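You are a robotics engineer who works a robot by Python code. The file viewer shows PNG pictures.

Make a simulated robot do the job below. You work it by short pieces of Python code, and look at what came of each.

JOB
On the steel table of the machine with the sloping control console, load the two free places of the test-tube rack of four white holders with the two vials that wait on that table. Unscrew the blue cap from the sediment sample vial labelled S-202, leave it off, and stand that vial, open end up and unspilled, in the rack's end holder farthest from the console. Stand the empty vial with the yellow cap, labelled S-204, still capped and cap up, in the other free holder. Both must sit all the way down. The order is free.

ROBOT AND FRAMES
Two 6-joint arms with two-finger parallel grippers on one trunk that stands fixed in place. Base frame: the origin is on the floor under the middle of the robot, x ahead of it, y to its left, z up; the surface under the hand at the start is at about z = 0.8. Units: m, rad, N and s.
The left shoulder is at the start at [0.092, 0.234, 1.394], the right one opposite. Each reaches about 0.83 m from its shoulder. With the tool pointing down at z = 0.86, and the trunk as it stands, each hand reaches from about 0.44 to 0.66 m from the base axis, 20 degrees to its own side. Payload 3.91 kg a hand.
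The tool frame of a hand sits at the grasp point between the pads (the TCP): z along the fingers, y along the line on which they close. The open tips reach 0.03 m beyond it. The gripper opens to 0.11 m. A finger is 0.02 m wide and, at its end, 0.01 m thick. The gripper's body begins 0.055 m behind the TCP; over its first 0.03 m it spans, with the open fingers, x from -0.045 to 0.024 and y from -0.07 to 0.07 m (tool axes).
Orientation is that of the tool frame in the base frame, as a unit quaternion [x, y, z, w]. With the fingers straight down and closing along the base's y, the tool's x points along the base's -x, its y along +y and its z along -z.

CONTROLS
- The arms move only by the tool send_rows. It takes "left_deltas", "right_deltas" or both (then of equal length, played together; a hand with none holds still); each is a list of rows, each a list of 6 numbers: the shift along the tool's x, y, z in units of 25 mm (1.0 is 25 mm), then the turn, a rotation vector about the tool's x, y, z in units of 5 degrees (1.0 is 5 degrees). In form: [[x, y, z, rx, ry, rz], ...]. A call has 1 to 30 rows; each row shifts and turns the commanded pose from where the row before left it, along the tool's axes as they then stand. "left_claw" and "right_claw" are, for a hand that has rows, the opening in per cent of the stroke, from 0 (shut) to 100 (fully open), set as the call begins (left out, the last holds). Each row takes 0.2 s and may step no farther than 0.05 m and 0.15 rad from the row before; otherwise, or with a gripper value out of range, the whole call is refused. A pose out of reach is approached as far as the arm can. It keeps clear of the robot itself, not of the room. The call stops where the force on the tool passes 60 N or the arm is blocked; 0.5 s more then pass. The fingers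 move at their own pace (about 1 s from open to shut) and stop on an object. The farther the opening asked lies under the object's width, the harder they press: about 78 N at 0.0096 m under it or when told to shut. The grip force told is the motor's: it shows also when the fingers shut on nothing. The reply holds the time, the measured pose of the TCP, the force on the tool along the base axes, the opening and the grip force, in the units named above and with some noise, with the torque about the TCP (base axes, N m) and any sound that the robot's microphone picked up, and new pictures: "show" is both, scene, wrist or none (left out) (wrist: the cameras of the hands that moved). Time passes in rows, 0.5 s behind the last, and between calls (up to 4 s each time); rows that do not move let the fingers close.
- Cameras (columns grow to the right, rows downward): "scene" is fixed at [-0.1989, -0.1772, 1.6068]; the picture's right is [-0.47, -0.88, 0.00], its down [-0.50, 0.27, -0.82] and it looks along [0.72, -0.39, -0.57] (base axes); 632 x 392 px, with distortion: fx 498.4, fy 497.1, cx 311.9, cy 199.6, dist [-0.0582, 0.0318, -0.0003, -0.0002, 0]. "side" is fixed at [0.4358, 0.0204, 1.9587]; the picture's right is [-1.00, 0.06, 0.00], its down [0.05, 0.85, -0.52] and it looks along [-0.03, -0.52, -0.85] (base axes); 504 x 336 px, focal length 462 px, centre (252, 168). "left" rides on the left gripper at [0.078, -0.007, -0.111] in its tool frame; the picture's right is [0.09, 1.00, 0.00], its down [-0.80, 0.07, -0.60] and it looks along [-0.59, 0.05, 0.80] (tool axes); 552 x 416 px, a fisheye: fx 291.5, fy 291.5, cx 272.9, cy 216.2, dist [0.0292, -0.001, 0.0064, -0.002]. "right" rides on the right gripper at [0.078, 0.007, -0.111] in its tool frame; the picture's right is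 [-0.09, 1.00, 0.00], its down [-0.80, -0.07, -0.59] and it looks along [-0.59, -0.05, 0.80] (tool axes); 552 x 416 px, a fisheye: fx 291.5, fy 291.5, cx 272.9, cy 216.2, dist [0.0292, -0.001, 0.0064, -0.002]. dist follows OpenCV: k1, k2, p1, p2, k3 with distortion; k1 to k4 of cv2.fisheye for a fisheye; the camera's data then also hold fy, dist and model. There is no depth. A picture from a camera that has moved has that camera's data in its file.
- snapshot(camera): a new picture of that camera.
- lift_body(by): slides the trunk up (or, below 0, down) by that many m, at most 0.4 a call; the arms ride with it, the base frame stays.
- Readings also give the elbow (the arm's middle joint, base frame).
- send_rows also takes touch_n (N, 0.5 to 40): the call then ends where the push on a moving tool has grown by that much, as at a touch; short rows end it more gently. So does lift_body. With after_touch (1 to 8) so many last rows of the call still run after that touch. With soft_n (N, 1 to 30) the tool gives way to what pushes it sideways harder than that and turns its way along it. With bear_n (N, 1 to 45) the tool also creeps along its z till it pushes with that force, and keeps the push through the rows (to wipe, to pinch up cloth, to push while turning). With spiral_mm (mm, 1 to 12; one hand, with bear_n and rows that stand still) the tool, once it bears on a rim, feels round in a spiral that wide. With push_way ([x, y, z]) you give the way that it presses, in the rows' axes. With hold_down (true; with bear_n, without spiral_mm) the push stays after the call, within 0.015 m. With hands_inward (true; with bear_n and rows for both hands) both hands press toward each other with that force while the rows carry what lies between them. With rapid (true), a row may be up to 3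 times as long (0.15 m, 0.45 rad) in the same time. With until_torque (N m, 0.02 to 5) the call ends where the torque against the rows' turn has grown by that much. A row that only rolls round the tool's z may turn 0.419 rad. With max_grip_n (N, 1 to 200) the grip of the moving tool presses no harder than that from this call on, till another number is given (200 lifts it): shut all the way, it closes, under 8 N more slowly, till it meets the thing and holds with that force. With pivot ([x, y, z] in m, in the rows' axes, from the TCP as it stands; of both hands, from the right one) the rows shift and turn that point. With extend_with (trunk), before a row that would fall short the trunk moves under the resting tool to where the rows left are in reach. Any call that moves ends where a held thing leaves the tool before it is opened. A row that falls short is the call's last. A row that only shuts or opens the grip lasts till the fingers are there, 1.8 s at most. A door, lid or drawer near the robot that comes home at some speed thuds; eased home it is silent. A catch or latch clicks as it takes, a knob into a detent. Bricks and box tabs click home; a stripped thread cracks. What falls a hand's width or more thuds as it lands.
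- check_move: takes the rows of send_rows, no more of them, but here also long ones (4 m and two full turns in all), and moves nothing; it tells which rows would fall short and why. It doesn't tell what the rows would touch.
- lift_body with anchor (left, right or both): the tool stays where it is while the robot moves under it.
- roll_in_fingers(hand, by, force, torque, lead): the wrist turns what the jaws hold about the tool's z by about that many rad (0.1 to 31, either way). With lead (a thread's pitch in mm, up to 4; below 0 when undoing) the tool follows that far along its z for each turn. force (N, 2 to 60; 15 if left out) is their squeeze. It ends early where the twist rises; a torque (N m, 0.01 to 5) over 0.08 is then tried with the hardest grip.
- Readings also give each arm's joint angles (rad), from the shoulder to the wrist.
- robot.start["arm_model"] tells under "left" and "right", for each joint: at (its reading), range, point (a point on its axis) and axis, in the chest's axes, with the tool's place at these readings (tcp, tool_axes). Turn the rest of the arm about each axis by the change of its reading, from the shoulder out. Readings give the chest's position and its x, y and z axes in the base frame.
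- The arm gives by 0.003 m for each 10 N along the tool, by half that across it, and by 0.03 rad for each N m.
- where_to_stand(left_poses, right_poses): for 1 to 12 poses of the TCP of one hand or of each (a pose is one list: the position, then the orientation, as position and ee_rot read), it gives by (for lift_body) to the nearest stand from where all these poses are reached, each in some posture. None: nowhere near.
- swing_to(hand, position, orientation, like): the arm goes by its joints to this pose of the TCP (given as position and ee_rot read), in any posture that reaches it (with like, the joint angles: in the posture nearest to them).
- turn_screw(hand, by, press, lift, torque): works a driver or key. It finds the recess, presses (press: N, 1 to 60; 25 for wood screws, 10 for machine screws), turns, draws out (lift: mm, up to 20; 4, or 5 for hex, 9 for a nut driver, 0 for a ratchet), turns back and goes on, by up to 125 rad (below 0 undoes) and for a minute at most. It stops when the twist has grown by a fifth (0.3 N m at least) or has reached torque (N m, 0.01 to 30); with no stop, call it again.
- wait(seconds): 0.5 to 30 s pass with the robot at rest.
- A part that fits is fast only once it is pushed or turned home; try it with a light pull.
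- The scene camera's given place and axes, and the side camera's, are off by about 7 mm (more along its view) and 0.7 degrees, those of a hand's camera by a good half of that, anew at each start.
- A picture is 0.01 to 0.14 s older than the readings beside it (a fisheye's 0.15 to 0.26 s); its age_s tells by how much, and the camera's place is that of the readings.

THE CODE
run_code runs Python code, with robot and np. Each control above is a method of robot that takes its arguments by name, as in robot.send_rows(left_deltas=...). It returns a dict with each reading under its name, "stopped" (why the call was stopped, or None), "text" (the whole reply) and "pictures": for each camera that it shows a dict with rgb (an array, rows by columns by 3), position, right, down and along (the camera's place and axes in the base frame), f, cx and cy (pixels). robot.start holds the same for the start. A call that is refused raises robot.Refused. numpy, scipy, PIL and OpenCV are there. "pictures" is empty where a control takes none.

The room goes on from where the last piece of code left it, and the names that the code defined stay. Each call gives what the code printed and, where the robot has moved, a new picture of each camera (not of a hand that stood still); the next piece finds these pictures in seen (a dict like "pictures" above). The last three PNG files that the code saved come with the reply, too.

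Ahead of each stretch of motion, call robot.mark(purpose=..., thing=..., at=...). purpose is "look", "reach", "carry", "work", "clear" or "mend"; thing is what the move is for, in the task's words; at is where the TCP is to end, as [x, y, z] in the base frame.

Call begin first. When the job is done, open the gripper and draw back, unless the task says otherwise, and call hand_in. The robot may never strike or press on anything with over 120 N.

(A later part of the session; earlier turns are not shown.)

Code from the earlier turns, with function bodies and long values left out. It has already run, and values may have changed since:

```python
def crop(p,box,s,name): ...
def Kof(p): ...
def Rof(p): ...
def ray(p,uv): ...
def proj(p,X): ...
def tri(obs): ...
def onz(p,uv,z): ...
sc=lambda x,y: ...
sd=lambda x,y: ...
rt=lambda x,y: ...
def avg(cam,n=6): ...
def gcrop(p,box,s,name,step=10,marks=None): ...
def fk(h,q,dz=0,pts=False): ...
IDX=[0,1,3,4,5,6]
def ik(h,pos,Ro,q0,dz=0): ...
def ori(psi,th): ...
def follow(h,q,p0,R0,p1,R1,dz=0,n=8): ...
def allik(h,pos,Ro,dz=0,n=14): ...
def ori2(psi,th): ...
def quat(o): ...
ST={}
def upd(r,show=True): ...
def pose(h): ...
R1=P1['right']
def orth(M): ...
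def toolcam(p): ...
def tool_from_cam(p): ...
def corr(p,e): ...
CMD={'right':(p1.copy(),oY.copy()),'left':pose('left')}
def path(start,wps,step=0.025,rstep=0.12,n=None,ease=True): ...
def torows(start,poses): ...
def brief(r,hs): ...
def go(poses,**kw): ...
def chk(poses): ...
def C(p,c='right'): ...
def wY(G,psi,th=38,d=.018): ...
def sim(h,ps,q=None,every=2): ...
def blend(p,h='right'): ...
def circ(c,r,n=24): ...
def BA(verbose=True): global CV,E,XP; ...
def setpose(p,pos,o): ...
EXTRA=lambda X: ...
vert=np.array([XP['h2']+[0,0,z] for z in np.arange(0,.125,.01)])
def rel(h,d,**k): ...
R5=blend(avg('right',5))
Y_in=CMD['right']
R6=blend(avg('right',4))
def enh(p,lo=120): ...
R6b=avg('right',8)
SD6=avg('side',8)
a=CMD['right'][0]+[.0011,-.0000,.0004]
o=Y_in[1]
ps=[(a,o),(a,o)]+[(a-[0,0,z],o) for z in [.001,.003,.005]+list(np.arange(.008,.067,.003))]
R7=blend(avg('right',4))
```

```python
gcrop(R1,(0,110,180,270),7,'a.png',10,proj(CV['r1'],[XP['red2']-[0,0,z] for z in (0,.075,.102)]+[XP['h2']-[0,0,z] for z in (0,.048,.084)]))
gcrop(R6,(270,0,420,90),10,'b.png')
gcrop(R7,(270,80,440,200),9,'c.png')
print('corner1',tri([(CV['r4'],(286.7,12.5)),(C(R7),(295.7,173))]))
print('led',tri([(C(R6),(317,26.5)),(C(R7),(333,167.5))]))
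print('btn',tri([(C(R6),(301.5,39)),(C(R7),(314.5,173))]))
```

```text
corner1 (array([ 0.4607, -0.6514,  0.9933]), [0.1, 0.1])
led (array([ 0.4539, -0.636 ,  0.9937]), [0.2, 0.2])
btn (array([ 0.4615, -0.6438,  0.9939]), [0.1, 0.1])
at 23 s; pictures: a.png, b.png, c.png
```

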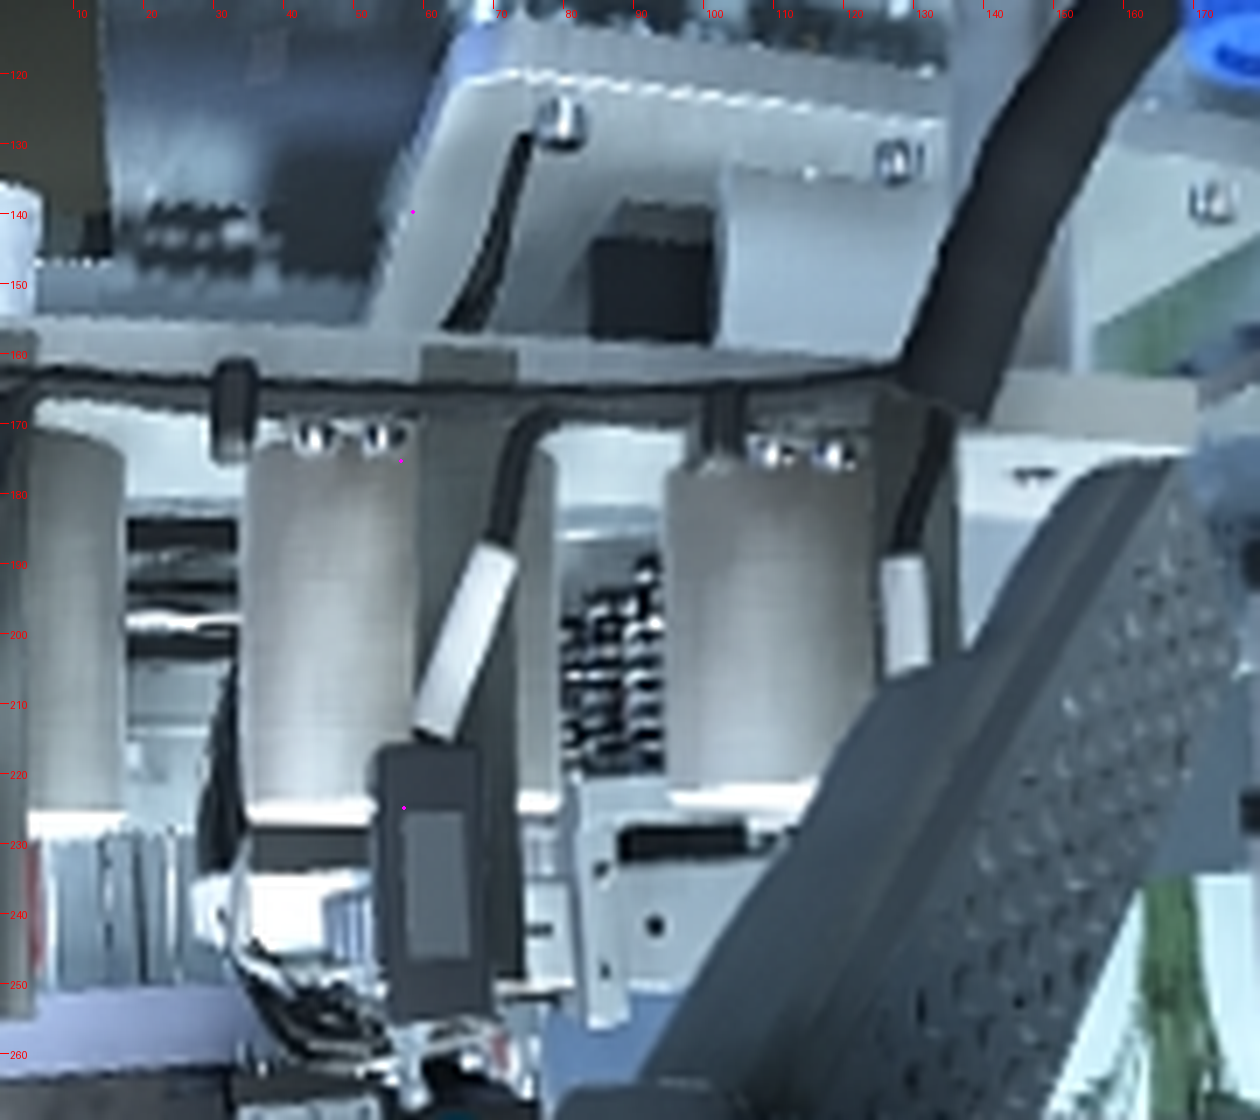

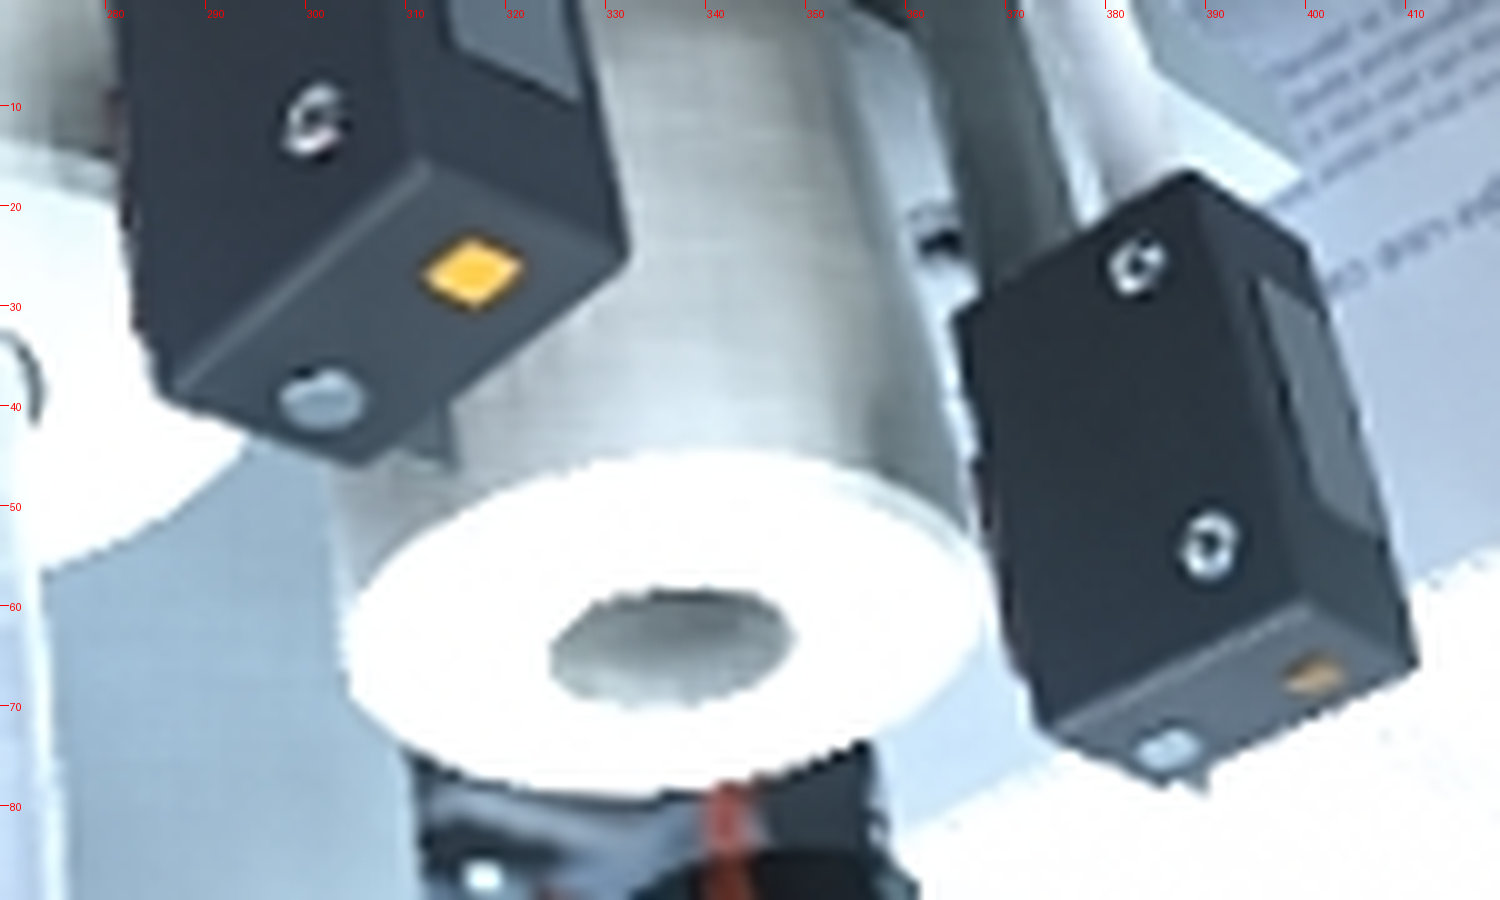

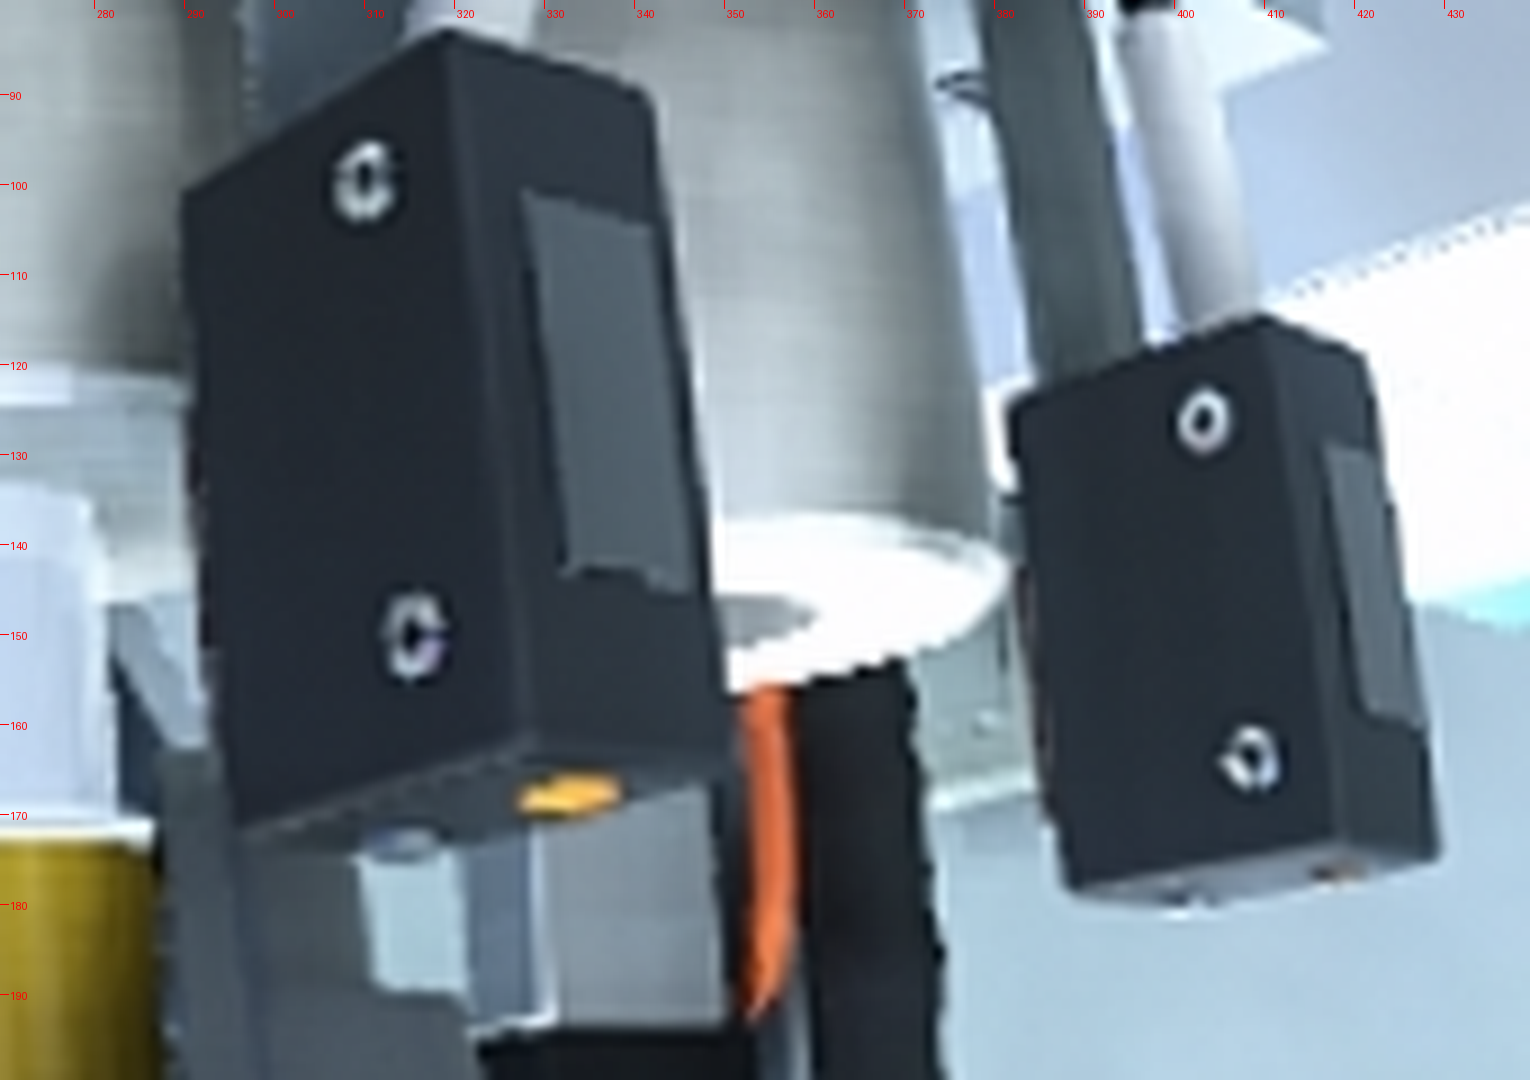

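```python
G0=CMD['right'][0]+.0195*CMD['right'][1][:,2]; print(G0)
ps=[wY(G0+np.array([0,-.0003,-.0105])*s,-10-16*s,38,.0195) for s in np.linspace(0,1,6)[1:]]
robot.mark(purpose='carry',thing='yellow-capped vial S-204 down into its holder',at=ps[-1][0].tolist())
r=go({'right':ps},touch_n=4)
R8=blend(avg('right',3))
gcrop(R8,(170,80,400,260),6,'a.png',10)
```

```text
[ 0.4909 -0.67    0.9954]
t 24.1 stopped None
right [0.4757, -0.6645, 0.9977] cmd [ 0.4771 -0.6636  0.9969] rot err deg [-0.21 -0.03  0.07] F [-0.1, -0.4, 0.2] T [-0.05, -0.01, 0.0] w 0.019 g 22.9 q [-0.124, 0.974, 0.0, 1.374, 0.562, -0.487, 0.552]
  > right joints allow a turn about the tool's z of: [2.443, -3.491]
cam [ 0.4766 -0.6624  0.9981] read [ 0.4757 -0.6645  0.9977] cmd [ 0.4771 -0.6636  0.9969]
at 24 s; pictures: scene, right, side, a.png
```

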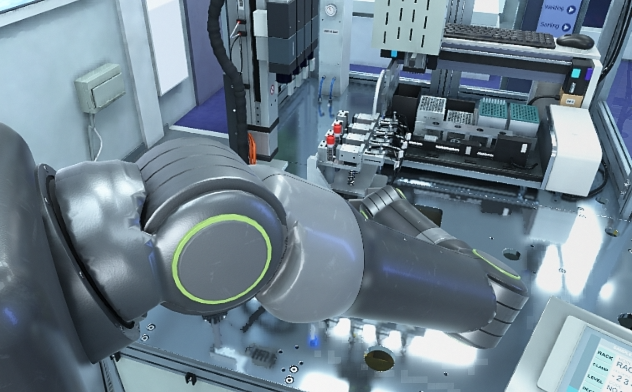

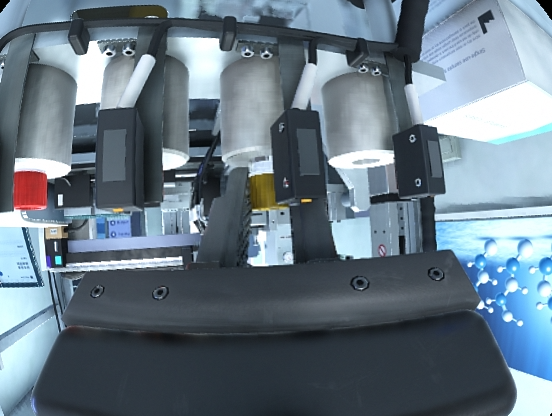

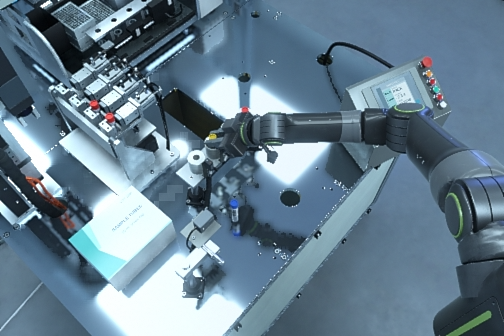

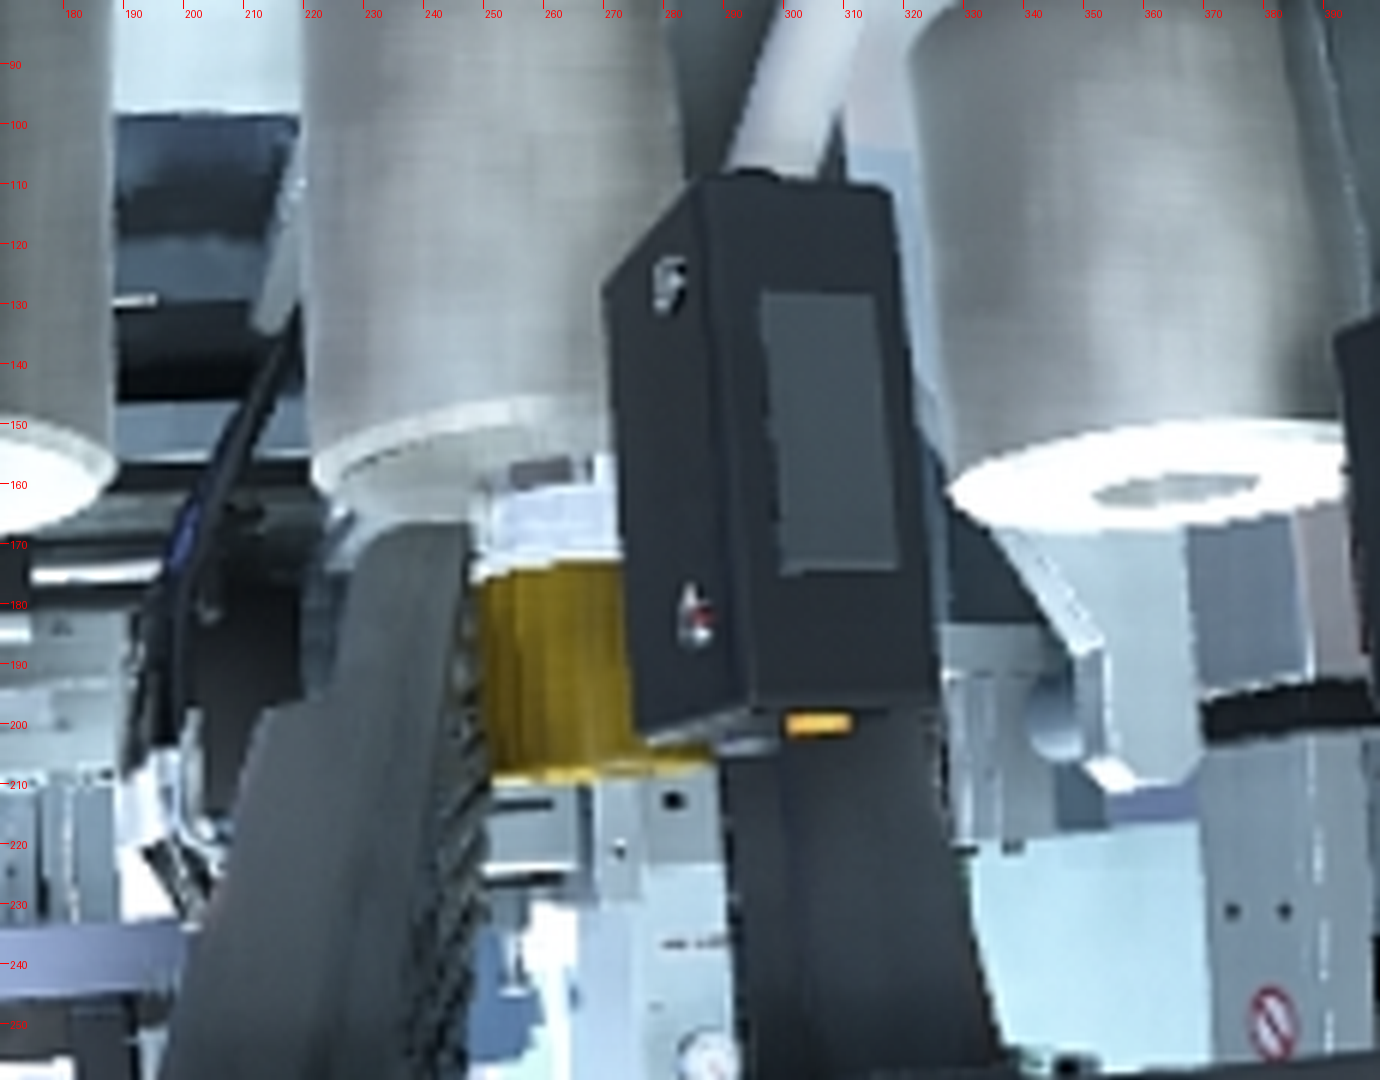

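```python
robot.mark(purpose='clear',thing='yellow-capped vial S-204',at=CMD['right'][0].tolist())
r=go({'right':[CMD['right']]},right_claw=34)
R9=blend(avg('right',3))
gcrop(R9,(0,100,400,230),4,'a.png',20,proj(C(R9),[XP['h2']+[0,0,.0165],XP['h1'],XP['red2']]))
qL=np.array(ST['left_joint angles'])
for M in [(.40,-.25),(.42,-.22),(.40,-.20),(.45,-.2),(.45,-.15),(.38,-.28)]:
  for zt in (0.96,1.0,1.04):
    top=np.r_[M,zt]; qr,er=ik('right',top+[0,0,.016],ori2(-45,90),[0,.5,0,1.6,.5,-1.6,1])
    out=[]
    for psi,th in[(-60,15),(-60,25),(-75,15)]:
        o=ori2(psi,th); ql,el=ik('left',top-[0,0,.055]-.012*o[:,2],o,[.6,-.2,0,1.,0,-.5,0]); 
        if el>1e-4:
            s=allik('left',top-[0,0,.055]-.012*o[:,2],o,0,6)
            if s: ql,el=s[0],0
        out.append(str(ql.round(2)[IDX])+' %.3f'%el)
    print(top,qr.round(2)[IDX],'%.3f'%er,'|',*out)
```

```text
t 24.9 stopped None
right [0.4757, -0.6642, 0.9979] cmd [ 0.4771 -0.6636  0.9969] rot err deg [-0.05  0.2   0.37] F [-0.4, 0.5, 0.3] T [0.0, 0.0, -0.02] w 0.0371 g 0.0 q [-0.124, 0.974, 0.0, 1.374, 0.567, -0.489, 0.548]
  > right joints allow a turn about the tool's z of: [2.443, -3.491]
cam [ 0.4766 -0.6621  0.9984] read [ 0.4757 -0.6642  0.9979] cmd [ 0.4771 -0.6636  0.9969]
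[ 0.4  -0.25  0.96] [ 0.06  0.08  2.    0.1  -2.01  0.84] 0.013 | [ 0.53 -0.4   0.03  2.03 -0.95 -2.78] 0.081 [ 0.36 -0.4   0.46  1.52 -0.84 -2.26] 0.102 [ 0.44 -0.4   0.36  1.54 -0.97 -2.34] 0.059
[ 0.4  -0.25  1.  ] [ 0.05  0.15  2.11  0.22 -2.01  0.91] 0.036 | [ 0.29 -0.4   0.6   1.58 -0.97 -2.3 ] 0.104 [ 0.27 -0.4   0.76  1.28 -0.97 -1.96] 0.121 [ 0.34 -0.4   0.65  1.35 -1.08 -2.09] 0.078
[ 0.4  -0.25  1.04] [ 0.08  0.35  2.19  0.56 -2.01  1.12] 0.054 | [ 0.24 -0.4   0.83  1.41 -1.07 -2.05] 0.123 [ 0.25 -0.4   0.94  1.16 -1.09 -1.76] 0.138 [ 0.32 -0.4   0.83  1.26 -1.19 -1.92] 0.096
[ 0.42 -0.22  0.96] [ 0.12 -0.03  1.94 -0.03 -2.01  0.8 ] 0.012 | [ 0.21 -0.4   0.69  1.51 -0.88 -2.25] 0.065 [ 0.21 -0.4   0.8   1.23 -0.87 -1.95] 0.082 [ 0.26 -0.4   0.75  1.26 -1.   -2.05] 0.039
[ 0.42 -0.22  1.  ] [ 0.11 -0.05  2.05 -0.07 -2.01  0.78] 0.036 | [ 0.18 -0.4   0.88  1.37 -0.97 -2.05] 0.084 [ 0.19 -0.4   0.97  1.12 -1.   -1.78] 0.099 [ 0.24 -0.4   0.89  1.2  -1.11 -1.91] 0.057
[ 0.42 -0.22  1.04] [ 0.1  -0.19  2.15 -0.33 -2.01  0.63] 0.058 | [ 0.16 -0.4   1.04  1.27 -1.07 -1.87] 0.101 [ 0.19 -0.4   1.12  1.04 -1.12 -1.62] 0.115 [ 0.24 -0.4   1.03  1.15 -1.21 -1.78] 0.073
[ 0.4  -0.2   0.96] [ 0.06 -0.14  2.   -0.17 -2.01  0.73] 0.012 | [ 0.07 -0.4   0.88  1.4  -0.94 -2.16] 0.064 [ 0.08 -0.4   0.97  1.15 -0.94 -1.91] 0.081 [ 0.13 -0.4   0.92  1.19 -1.07 -2.  ] 0.039
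[ 0.4 -0.2  1. ] [ 0.05 -0.23  2.11 -0.32 -2.01  0.64] 0.033 | [ 0.05 -0.4   1.04  1.3  -1.04 -2.  ] 0.082 [ 0.07 -0.4   1.12  1.07 -1.07 -1.76] 0.098 [ 0.12 -0.4   1.05  1.14 -1.18 -1.88] 0.056
[ 0.4  -0.2   1.04] [ 0.06 -0.39  2.21 -0.57 -2.01  0.47] 0.050 | [ 0.05 -0.4   1.18  1.22 -1.14 -1.84] 0.099 [ 0.08 -0.4   1.27  1.01 -1.19 -1.61] 0.113 [ 0.13 -0.4   1.17  1.11 -1.28 -1.76] 0.072
[ 0.45 -0.2   0.96] [ 0.21 -0.07  1.83 -0.07 -2.01  0.82] 0.007 | [ 0.19 -0.4   0.82  1.38 -0.83 -2.09] 0.045 [ 0.21 -0.4   0.9   1.1  -0.85 -1.8 ] 0.061 [ 0.25 -0.4   0.85  1.16 -0.98 -1.92] 0.018
[ 0.45 -0.2   1.  ] [ 0.2  -0.1   1.94 -0.12 -2.01  0.79] 0.031 | [ 0.17 -0.4   0.97  1.27 -0.93 -1.92] 0.063 [ 0.2  -0.4   1.05  1.01 -0.97 -1.65] 0.077 [ 0.24 -0.4   0.99  1.11 -1.08 -1.81] 0.034
[ 0.45 -0.2   1.04] [ 0.2  -0.19  2.04 -0.29 -2.01  0.7 ] 0.053 | [ 0.17 -0.4   1.11  1.18 -1.03 -1.76] 0.078 [ 0.21 -0.4   1.18  0.95 -1.1  -1.51] 0.091 [ 0.24 -0.4   1.1   1.08 -1.18 -1.69] 0.049
[ 0.45 -0.15  0.96] [ 0.23 -0.22  1.8  -0.24 -2.01  0.79] 0.002 | [ 0.04 -0.4   1.11  1.18 -0.88 -1.89] 0.023 [ 0.06 -0.4   1.17  0.93 -0.93 -1.65] 0.038 [ 0.11 -0.39  1.11  1.04 -1.05 -1.8 ] 0.000
[ 0.45 -0.15  1.  ] [ 0.22 -0.29  1.9  -0.36 -2.01  0.72] 0.023 | [ 0.03 -0.4   1.24  1.11 -0.99 -1.76] 0.039 [ 0.07 -0.4   1.3   0.89 -1.05 -1.54] 0.053 [ 0.1  -0.4   1.24  0.99 -1.15 -1.69] 0.010
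[ 0.45 -0.15  1.04] [ 0.22 -0.4   2.   -0.54 -2.01  0.61] 0.041 | [ 0.04 -0.4   1.36  1.06 -1.09 -1.63] 0.053 [ 0.08 -0.4   1.42  0.85 -1.17 -1.43] 0.066 [ 0.11 -0.4   1.35  0.98 -1.24 -1.59] 0.024
[ 0.38 -0.28  0.96] [ 0.01  0.21  2.05  0.25 -2.01  0.9 ] 0.010 | [ 0.52 -0.4   0.03  1.97 -0.98 -2.75] 0.101 [ 0.56 -0.4   0.03  1.86 -0.89 -2.6 ] 0.118 [ 0.6  -0.4   0.03  1.75 -1.   -2.57] 0.077
[ 0.38 -0.28  1.  ] [ 0.01  0.33  2.15  0.44 -2.01  1.02] 0.029 | [ 0.57 -0.4   0.03  1.96 -1.04 -2.7 ] 0.121 [ 0.62 -0.4   0.03  1.84 -0.94 -2.53] 0.138 [ 0.65 -0.4   0.03  1.74 -1.07 -2.52] 0.096
[ 0.38 -0.28  1.04] [ 0.04  0.5   2.23  0.71 -2.01  1.21] 0.043 | [ 0.62 -0.4   0.03  1.94 -1.1  -2.64] 0.142 [ 0.37 -0.4   0.65  1.35 -1.05 -1.99] 0.159 [ 0.71 -0.4   0.03  1.73 -1.13 -2.45] 0.116
at 25 s; pictures: scene, right, side, a.png
```

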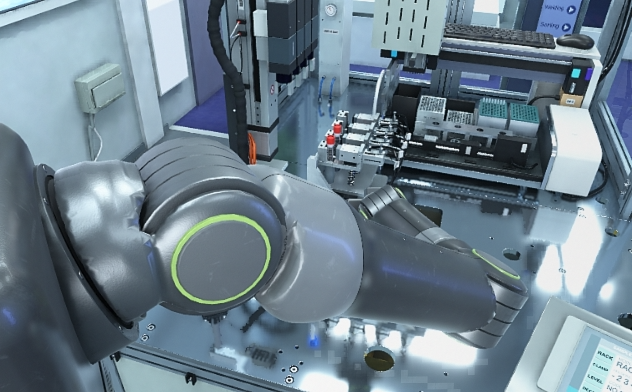

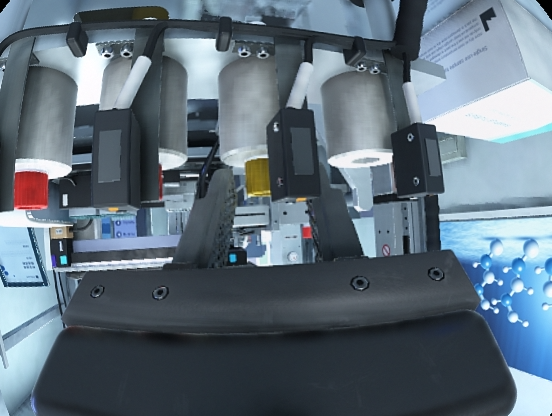

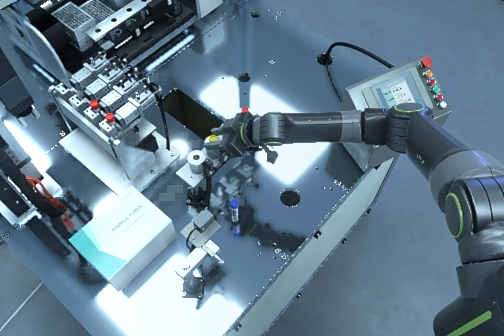

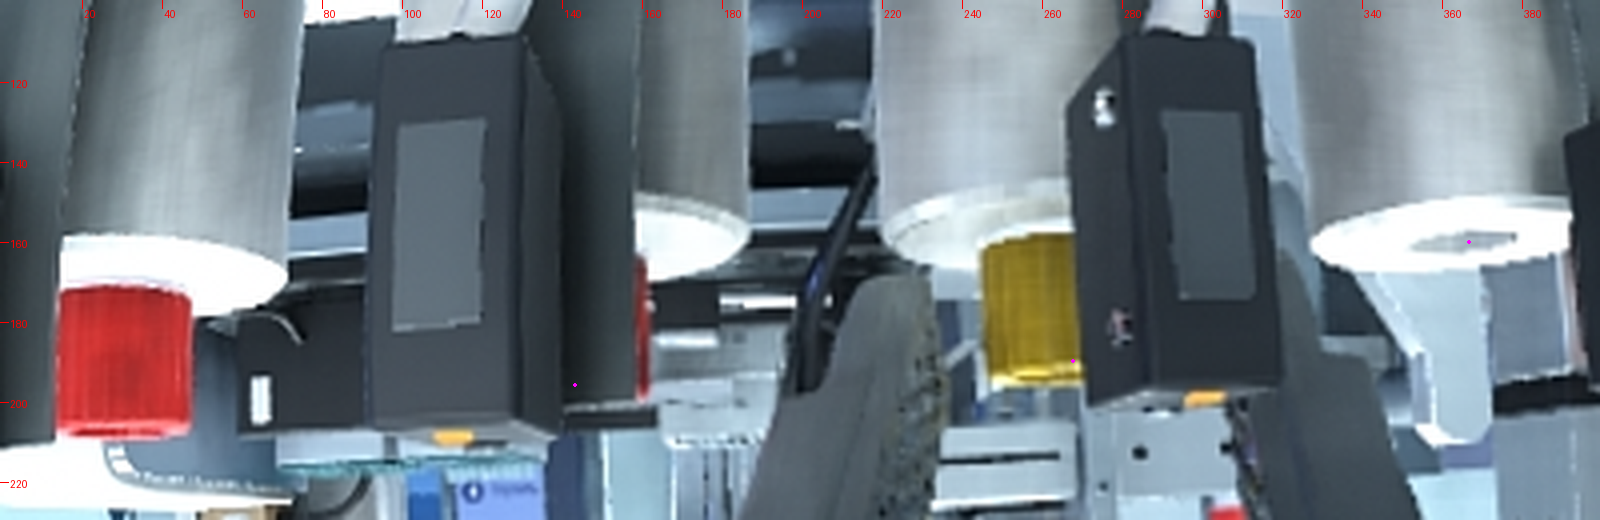

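```python
for M in [(.48,-.14),(.5,-.12),(.48,-.08),(.52,-.08),(.46,-.1),(.5,-.04)]:
  for zt in (0.90,0.93,0.96):
    top=np.r_[M,zt]; qr,er=ik('right',top+[0,0,.016],ori2(-45,90),[0,.0,0,1.6,0,-1.6,1])
    out=[]
    for psi,th in[(-60,10),(-75,15),(-90,15)]:
        o=ori2(psi,th); ql,el=ik('left',top-[0,0,.055]-.012*o[:,2],o,[.1,-.2,0,1.,1,-1,-1.8]); 
        out.append(str(ql.round(2)[IDX])+' %.3f'%el)
    print(top,qr.round(2)[IDX],'%.3f'%er,'|',*out)
for xy in [(.44,-.2),(.40,-.27),(.39,-.35),(.40,-.43),(.444,-.525),(.47,-.54),(.5,-.56),(.53,-.57),(.5345,-.6266)]:
    q=[0,.5,0,1.6,.5,-1.6,1]; zz=[]
    for z in np.arange(.8,1.2,.01):
        q2,e=ik('right',np.r_[xy,z+.016],ori2(-45,90),q)
        if e<1e-4 and q2[5]>-1.96: zz.append(z); q=q2
    print(xy,round(min(zz),2),round(max(zz),2))
print(ik('right',np.array([.5345,-.6266,1.001]),ori2(-45,90),[.7,.86,0,.57,.67,-1.5,.25]))
```

```text
[ 0.48 -0.14  0.9 ] [ 0.27 -0.19  1.53 -0.18 -1.8   0.86] 0.000 | [ 0.23 -0.32  0.66  1.66 -0.77 -2.33] 0.000 [ 0.36 -0.27  0.59  1.4  -0.92 -2.13] 0.000 [ 0.66 -0.22  0.12  1.5  -1.07 -2.34] 0.007
[ 0.48 -0.14  0.93] [ 0.29 -0.2   1.61 -0.19 -1.89  0.85] 0.000 | [ 0.14 -0.36  0.89  1.44 -0.78 -2.11] 0.000 [ 0.27 -0.3   0.84  1.23 -0.97 -1.93] 0.000 [ 0.49 -0.24  0.53  1.3  -1.15 -2.06] 0.000
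[ 0.48 -0.14  0.96] [ 0.32 -0.2   1.68 -0.2  -1.99  0.84] 0.000 | [ 0.08 -0.4   1.07  1.27 -0.82 -1.94] 0.000 [ 0.21 -0.33  1.02  1.11 -1.03 -1.79] 0.000 [ 0.4  -0.26  0.78  1.18 -1.21 -1.88] 0.000
[ 0.5  -0.12  0.9 ] [ 0.34 -0.21  1.43 -0.19 -1.76  0.9 ] 0.000 | [ 0.29 -0.28  0.62  1.7  -0.79 -2.32] 0.000 [ 0.43 -0.23  0.51  1.47 -0.94 -2.16] 0.000 [ 0.68 -0.19  0.12  1.5  -1.09 -2.32] 0.012
[ 0.5  -0.12  0.93] [ 0.36 -0.22  1.51 -0.2  -1.86  0.89] 0.000 | [ 0.19 -0.31  0.86  1.48 -0.79 -2.09] 0.000 [ 0.33 -0.25  0.79  1.29 -0.98 -1.94] 0.000 [ 0.58 -0.19  0.4   1.38 -1.16 -2.12] 0.000
[ 0.5  -0.12  0.96] [ 0.38 -0.23  1.59 -0.21 -1.95  0.88] 0.000 | [ 0.13 -0.34  1.04  1.31 -0.82 -1.91] 0.000 [ 0.27 -0.28  0.97  1.18 -1.04 -1.79] 0.000 [ 0.47 -0.21  0.71  1.24 -1.22 -1.91] 0.000
[ 0.48 -0.08  0.9 ] [ 0.29 -0.33  1.46 -0.31 -1.75  0.9 ] 0.000 | [ 0.15 -0.24  0.83  1.59 -0.85 -2.19] 0.000 [ 0.28 -0.19  0.76  1.38 -1.03 -2.04] 0.000 [ 0.53 -0.14  0.36  1.42 -1.2  -2.21] 0.000
[ 0.48 -0.08  0.93] [ 0.31 -0.35  1.54 -0.33 -1.84  0.88] 0.000 | [ 0.08 -0.27  1.03  1.43 -0.87 -2.01] 0.000 [ 0.21 -0.21  0.96  1.26 -1.07 -1.88] 0.000 [ 0.4  -0.15  0.71  1.29 -1.26 -1.98] 0.000
[ 0.48 -0.08  0.96] [ 0.33 -0.36  1.61 -0.35 -1.93  0.86] 0.000 | [ 0.04 -0.3   1.19  1.3  -0.9  -1.86] 0.000 [ 0.17 -0.23  1.13  1.17 -1.12 -1.75] 0.000 [ 0.34 -0.17  0.91  1.22 -1.32 -1.84] 0.000
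[ 0.52 -0.08  0.9 ] [ 0.42 -0.26  1.29 -0.22 -1.71  0.96] 0.000 | [ 0.32 -0.2   0.62  1.72 -0.83 -2.27] 0.000 [ 0.47 -0.15  0.47  1.53 -1.   -2.17] 0.000 [ 0.7  -0.12  0.12  1.51 -1.15 -2.31] 0.015
[ 0.52 -0.08  0.93] [ 0.44 -0.28  1.38 -0.24 -1.81  0.95] 0.000 | [ 0.23 -0.23  0.86  1.52 -0.83 -2.05] 0.000 [ 0.36 -0.17  0.76  1.36 -1.03 -1.94] 0.000 [ 0.66 -0.12  0.28  1.45 -1.21 -2.18] 0.000
[ 0.52 -0.08  0.96] [ 0.46 -0.28  1.45 -0.25 -1.9   0.94] 0.000 | [ 0.17 -0.25  1.05  1.37 -0.86 -1.87] 0.000 [ 0.31 -0.19  0.95  1.26 -1.07 -1.79] 0.000 [ 0.51 -0.13  0.66  1.32 -1.27 -1.93] 0.000
[ 0.46 -0.1   0.9 ] [ 0.22 -0.32  1.56 -0.31 -1.77  0.85] 0.000 | [ 0.1  -0.28  0.86  1.54 -0.84 -2.2 ] 0.000 [ 0.22 -0.23  0.82  1.32 -1.02 -2.03] 0.000 [ 0.44 -0.18  0.52  1.34 -1.19 -2.14] 0.000
[ 0.46 -0.1   0.93] [ 0.24 -0.34  1.64 -0.34 -1.87  0.82] 0.000 | [ 0.03 -0.32  1.06  1.38 -0.87 -2.03] 0.000 [ 0.16 -0.26  1.01  1.2  -1.06 -1.88] 0.000 [ 0.34 -0.2   0.79  1.23 -1.25 -1.96] 0.000
[ 0.46 -0.1   0.96] [ 0.27 -0.35  1.71 -0.36 -1.96  0.8 ] 0.000 | [-0.02 -0.35  1.21  1.25 -0.91 -1.89] 0.000 [ 0.11 -0.29  1.17  1.11 -1.12 -1.76] 0.000 [ 0.28 -0.22  0.98  1.16 -1.31 -1.83] 0.000
[ 0.5  -0.04  0.9 ] [ 0.39 -0.37  1.31 -0.33 -1.69  0.98] 0.000 | [ 0.19 -0.16  0.81  1.64 -0.89 -2.16] 0.000 [ 0.33 -0.11  0.71  1.45 -1.07 -2.05] 0.000 [ 0.66 -0.06  0.12  1.52 -1.25 -2.34] 0.001
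[ 0.5  -0.04  0.93] [ 0.4  -0.39  1.39 -0.35 -1.78  0.96] 0.000 | [ 0.13 -0.18  1.01  1.49 -0.9  -1.98] 0.000 [ 0.26 -0.12  0.93  1.34 -1.11 -1.88] 0.000 [ 0.46 -0.08  0.64  1.36 -1.31 -2.02] 0.000
[ 0.5  -0.04  0.96] [ 0.42 -0.4   1.46 -0.36 -1.88  0.94] 0.001 | [ 0.08 -0.2   1.18  1.37 -0.93 -1.83] 0.000 [ 0.21 -0.14  1.1   1.26 -1.15 -1.75] 0.000 [ 0.39 -0.09  0.86  1.3  -1.35 -1.86] 0.000
(0.44, -0.2) 0.8 0.93
(0.4, -0.27) 0.8 0.92
(0.39, -0.35) 0.8 0.96
(0.4, -0.43) 0.8 1.14
(0.444, -0.525) 0.8 1.19
(0.47, -0.54) 0.8 1.16
(0.5, -0.56) 0.81 1.14
(0.53, -0.57) 0.86 1.14
(0.5345, -0.6266) 0.93 1.18
(array([ 0.6502,  0.8361,  0.    ,  0.6289,  0.6868, -1.5069,  0.286 ]), np.float64(1.7992880041437796e-12))
at 25 s; pictures: none, as the robot has not moved
```

```python
def wT(tip,psi,th=90): o=ori2(psi,th); return (np.array(tip,float)-.03*o[:,2],o)
tip0=CMD['right'][0]+.03*CMD['right'][1][:,2]; print(tip0)
B=np.array([.4437,-.5245])
wpsB=[wT(tip0+[-.008,.004,.035],-26,38),wT([.474,-.625,1.04],-32,55),wT([.45,-.555,1.025],-41,77),wT([*B,.975],-45,90),wT([*B,.92],-45,90)]
psB=path(CMD['right'],wpsB,step=.02,rstep=.1); print(len(psB)); chk({'right':psB}); qB=sim('right',psB)
for zt in (.93,.90):
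  for M in [(.49,-.09)]:
    w=wpsB+[wT([.42,-.47,.92],-70),wT([.395,-.35,.92],-110),wT([.43,-.21,.915],-140),wT([*M,zt-.014],-150)]+[wT([*M,zt-.014],a) for a in np.linspace(-150,170,17)[1:]]
    chk({'right':w})
    o=ori2(-70,15); chk({'left':path(CMD['left'],[(np.r_[M,zt-.05]-.1*o[:,2],o),(np.r_[M,zt-.05]-.012*o[:,2],o)],n=20)})
```

```text
[ 0.4983 -0.6739  0.9784]
20
every row is in reach
0 [ 0.475 -0.663  1.006] [-0.13  1.    0.    1.4   0.57 -0.5   0.57] 0.0
2 [ 0.47  -0.661  1.027] [-0.17  1.06  0.    1.47  0.56 -0.53  0.66] 0.0
4 [ 0.465 -0.649  1.048] [-0.18  1.13  0.    1.56  0.64 -0.7   0.71] 0.0
6 [ 0.461 -0.622  1.064] [-0.13  1.17  0.    1.66  0.74 -0.96  0.75] 0.0
8 [ 0.454 -0.593  1.063] [-0.06  1.14  0.    1.7   0.82 -1.21  0.78] 0.0
10 [ 0.446 -0.562  1.058] [ 0.03  1.08  0.    1.7   0.87 -1.45  0.81] 0.0
12 [ 0.444 -0.539  1.043] [ 0.11  0.99  0.    1.64  0.89 -1.61  0.82] 0.0
14 [ 0.444 -0.525  1.008] [ 0.16  0.89  0.    1.52  0.88 -1.69  0.78] 0.0
16 [ 0.444 -0.524  0.98 ] [ 0.16  0.84  0.    1.45  0.83 -1.65  0.74] 0.0
18 [ 0.444 -0.524  0.958] [ 0.16  0.8   0.    1.4   0.79 -1.61  0.7 ] 0.0
19 [ 0.444 -0.524  0.95 ] [ 0.16  0.79  0.    1.38  0.78 -1.59  0.69] 0.0
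right hand would fall short: row 9, 10, 11, 12, 13, 14, 15, 16, 17, 18, 19, 20, 21, 22, 23, 24, 25 (row 9: the arm would meet the robot's body; short by 0.069 m and 0.087 rad; no clear posture reaches the last pose from here; it does with the tool turned by [0.052, 0.262, 0.0] rad about the base axes; with extend_with the robot looks for a place from which the rows are in reach)
left hand would fall short: row 19, 20 (row 19: the arm would meet the robot's body; short by 0.017 m and 0.0 rad; the last pose is in reach with the trunk moved by -0.55 m; with extend_with the robot looks for a place from which the rows are in reach)
right hand would fall short: row 9, 10, 11, 12, 13, 14, 15, 16, 17, 18, 19, 20, 21, 22, 23, 24, 25 (row 9: the arm would meet the robot's body; short by 0.068 m and 0.087 rad; no clear posture reaches the last pose from here; it does with the tool turned by [0.262, -0.052, 0.0] rad about the base axes; with extend_with the robot looks for a place from which the rows are in reach)
left hand would fall short: row 20 (row 20: the arm would meet the robot's body; short by 0.013 m and 0.0 rad; the last pose is in reach with the trunk moved by -0.55 m; with extend_with the robot looks for a place from which the rows are in reach)
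at 25 s; pictures: scene, side
```

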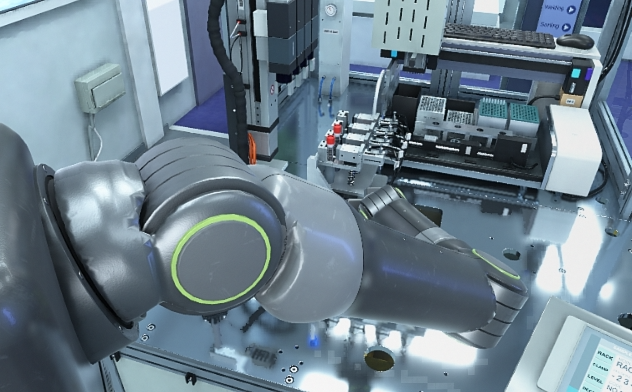

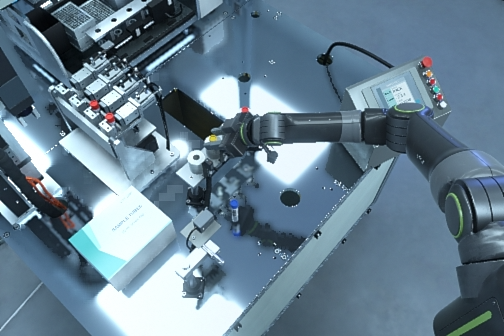

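```python
def chkt(poses): return robot.check_move(**{h+'_deltas':torows(CMD[h],ps) for h,ps in poses.items()})['text']
for M in [(.54,-.12),(.58,-.12),(.56,-.10),(.60,-.09),(.54,-.15),(.58,-.15)]:
  for zt in (.97,):
    w=wpsB+[wT([.42,-.47,.92],-70),wT([.395,-.35,.92],-110),wT([.45,-.22,.915],-140),wT([*M,zt-.014],-140)]+[wT([*M,zt-.014],a) for a in np.linspace(-140,170,17)[1:]]
    print(M,zt,ik('right',*wT([*M,zt-.014],-45),[0,.0,0,1.6,0,-1.6,1])[0].round(2),chkt({'right':w})[:220])
    for psi,th in [(-75,10),(-90,0),(-90,15)]:
        o=ori2(psi,th); t=np.r_[M,zt-.05]-.018*o[:,2]; ql,el=ik('left',t,o,[.1,-.2,0,1.,1,-1,-1.8])
        print('    L',psi,th,ql.round(2),round(el,3),chkt({'left':path(CMD['left'],[(t-.1*o[:,2],o),(t,o)],n=12)})[:130])
```

```text
(0.54, -0.12) 0.97 [ 0.51 -0.17  0.    1.44 -0.13 -1.93  0.94] every row is in reach
    L -75 10 [ 0.41 -0.22  0.    0.79  1.39 -1.03 -1.9 ] 0.0 every row is in reach
    L -90 0 [ 0.75 -0.15  0.    0.12  1.71 -1.28 -2.32] 0.016 left hand would fall short: row 9, 10, 11, 12 (row 9: the arm is stretched; short by 0.005 m and 0.035 rad; the last pose is in re
    L -90 15 [ 0.62 -0.17  0.    0.53  1.34 -1.2  -1.94] 0.0 every row is in reach
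(0.58, -0.12) 0.97 [ 0.62 -0.12  0.    1.25 -0.05 -1.86  0.98] every row is in reach
    L -75 10 [ 0.61 -0.18  0.    0.47  1.57 -0.99 -2.06] 0.0 every row is in reach
    L -90 0 [ 0.8  -0.14  0.    0.12  1.72 -1.22 -2.27] 0.036 left hand would fall short: row 9, 10, 11, 12 (row 9: joint 3 at its end (1 is at the shoulder); short by 0.032 m and 0.209 rad; t
    L -90 15 [ 0.86 -0.15  0.    0.12  1.51 -1.13 -2.14] 0.012 left hand would fall short: row 11, 12 (row 11: joint 3 at its end (1 is at the shoulder); short by 0.02 m and 0.0 rad; the last p
(0.56, -0.1) 0.97 [ 0.58 -0.18  0.    1.33 -0.12 -1.88  0.98] every row is in reach
    L -75 10 [ 0.47 -0.17  0.    0.71  1.46 -1.04 -1.93] 0.0 every row is in reach
    L -90 0 [ 0.77 -0.12  0.    0.12  1.72 -1.29 -2.3 ] 0.023 left hand would fall short: row 9, 10, 11, 12 (row 9: joint 3 at its end (1 is at the shoulder); short by 0.018 m and 0.122 rad; t
    L -90 15 [ 0.73 -0.13  0.    0.34  1.43 -1.21 -2.05] 0.0 every row is in reach
(0.6, -0.09) 0.97 [ 0.71 -0.15  0.    1.1  -0.06 -1.79  1.03] every row is in reach
    L -75 10 [ 0.71 -0.12  0.    0.3   1.68 -1.04 -2.15] 0.0 every row is in reach
    L -90 0 [ 0.81 -0.09  0.    0.12  1.72 -1.24 -2.25] 0.043 left hand would fall short: row 8, 9, 10, 11, 12 (row 8: the arm is stretched; short by 0.01 m and 0.07 rad; the last pose is in r
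    L -90 15 [ 0.87 -0.1   0.    0.12  1.51 -1.16 -2.14] 0.018 left hand would fall short: row 10, 11, 12 (row 10: joint 3 at its end (1 is at the shoulder); short by 0.024 m and 0.0 rad; the l
(0.54, -0.15) 0.97 [ 0.49 -0.1   0.    1.47 -0.06 -1.95  0.92] every row is in reach
    L -75 10 [ 0.45 -0.26  0.    0.71  1.4  -0.97 -1.94] 0.0 left hand would fall short: row 10, 11, 12 (row 10: the arm would meet the robot's body; short by 0.008 m and 0.0 rad; the last po
    L -90 0 [ 0.76 -0.2   0.    0.12  1.71 -1.22 -2.32] 0.022 left hand would fall short: row 9, 10, 11, 12 (row 9: the arm is stretched; short by 0.008 m and 0.052 rad; the last pose is in re
    L -90 15 [ 0.7  -0.21  0.    0.39  1.37 -1.14 -2.01] 0.0 every row is in reach
(0.58, -0.15) 0.97 [ 0.61 -0.06  0.    1.29 -0.   -1.87  0.96] every row is in reach
    L -75 10 [ 0.72 -0.22  0.    0.27  1.67 -0.95 -2.19] 0.0 every row is in reach
    L -90 0 [ 0.8  -0.19  0.    0.12  1.71 -1.16 -2.27] 0.042 left hand would fall short: row 9, 10, 11, 12 (row 9: the arm is stretched; short by 0.035 m and 0.209 rad; the last pose is in re
    L -90 15 [ 0.87 -0.19  0.    0.12  1.5  -1.07 -2.13] 0.017 left hand would fall short: row 11, 12 (row 11: the arm is stretched; short by 0.033 m and 0.0 rad; the last pose is in reach with
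at 25 s; pictures: scene, side
```

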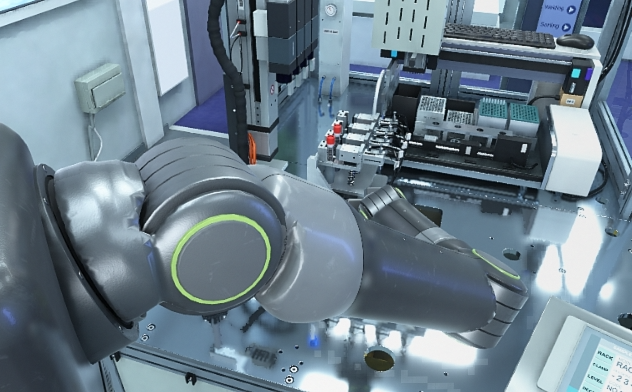

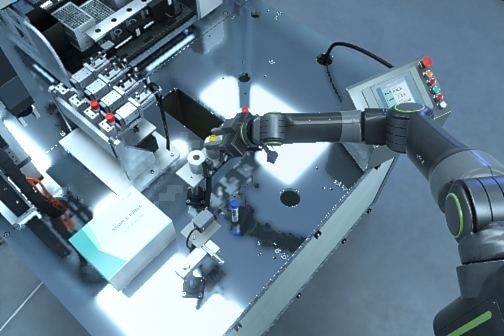

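```python
print('corner',onz(CV['r1'],(489,103),.8),onz(CV['r1'],(467,8),.8),onz(CV['r1'],(385,127),.8))
for uv in [(259.5,241.8),(274.2,243.7),(276.8,250.8),(283.7,256.5),(274.2,257),(259,253.8),(290,198)]: print(onz(CV['sd'],uv,.8))
M=np.array([.555,-.11]); ZT=.945
oL=ori2(-70,18); GL=np.r_[M,ZT-.055]; tL=GL-.016*oL[:,2]
w=wpsB+[wT([.42,-.47,.92],-70),wT([.395,-.35,.92],-110),wT([.45,-.22,.915],-140),wT([*M,ZT-.014],-140)]
wl=[CMD['left']]*5+path(CMD['left'],[(tL-.1*oL[:,2],oL)],n=4)
w+=[w[-1]]*2; wl+=[(tL-.04*oL[:,2],oL),(tL,oL)]
w+=[wT([*M,ZT-.014],a) for a in np.linspace(-140,175,17)[1:]]; wl+=[wl[-1]]*16
print(chkt({'right':w,'left':wl}))
sim('right',w,every=4); sim('left',path(CMD['left'],[(tL-.1*oL[:,2],oL),(tL,oL)],n=16))
L0=avg('left',2); gcrop(L0,(0,0,552,416),2,'a.png',40,proj(L0,[[.6,-.11,z] for z in np.arange(0,.81,.1)]))
```

```text
corner [ 0.6296 -0.075   0.8   ] [ 0.4265 -0.2797  0.8   ] [ 0.79   -0.2156  0.8   ]
[ 0.3801 -0.454   0.8   ]
[ 0.3411 -0.4462  0.8   ]
[ 0.3359 -0.4258  0.8   ]
[ 0.3191 -0.4088  0.8   ]
[ 0.3443 -0.4089  0.8   ]
[ 0.3838 -0.4202  0.8   ]
[ 0.2844 -0.5814  0.8   ]
left hand would fall short: row 11, 12 (row 11: the arm would meet the robot's body; short by 0.021 m and 0.0 rad; another posture of the arm reaches the last pose; with extend_with the robot looks for a place from which the rows are in reach)
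0 [ 0.469 -0.66   1.032] [-0.18  1.07  0.    1.49  0.56 -0.54  0.68] 0.0
4 [ 0.444 -0.524  0.95 ] [ 0.16  0.79  0.    1.38  0.78 -1.59  0.69] 0.0
8 [ 0.555 -0.11   0.961] [ 0.54 -0.17  0.    1.3  -0.11 -1.82  2.62] 0.0
12 [ 0.555 -0.11   0.961] [ 0.54 -0.17  0.    1.3  -0.11 -1.82  1.94] 0.0
16 [ 0.555 -0.11   0.961] [ 0.54 -0.17  0.    1.3  -0.11 -1.82  0.56] 0.0
20 [ 0.555 -0.11   0.961] [ 0.54 -0.17  0.    1.3  -0.11 -1.82 -0.81] 0.0
24 [ 0.555 -0.11   0.961] [ 0.54 -0.17  0.    1.3  -0.11 -1.82 -2.19] 0.0
26 [ 0.555 -0.11   0.961] [ 0.54 -0.17  0.    1.3  -0.11 -1.82 -2.87] 0.0
0 [0.627 0.225 0.939] [ 0.68  0.12  0.    0.97  0.18 -1.59  0.04] 0.0
2 [0.594 0.2   0.938] [ 0.49  0.09  0.    1.28  0.24 -1.57 -0.07] 0.0
4 [0.561 0.163 0.937] [ 0.32  0.04  0.    1.49  0.35 -1.46 -0.27] 0.0
6 [0.536 0.116 0.935] [ 0.19 -0.01  0.    1.57  0.53 -1.29 -0.57] 0.0
8 [0.522 0.064 0.932] [ 0.14 -0.06  0.    1.5   0.79 -1.15 -0.98] 0.0
10 [0.518 0.011 0.927] [ 0.17 -0.1   0.    1.3   1.09 -1.1  -1.44] 0.0
12 [ 0.524 -0.039  0.918] [ 0.24 -0.17  0.    1.12  1.17 -1.05 -1.64] 0.0
14 [ 0.542 -0.081  0.901] [ 0.36 -0.21  0.    0.88  1.22 -0.94 -1.76] 0.0
15 [ 0.55  -0.096  0.895] [ 0.42 -0.22  0.    0.76  1.27 -0.89 -1.82] 0.0
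at 25 s; pictures: scene, side, a.png
```

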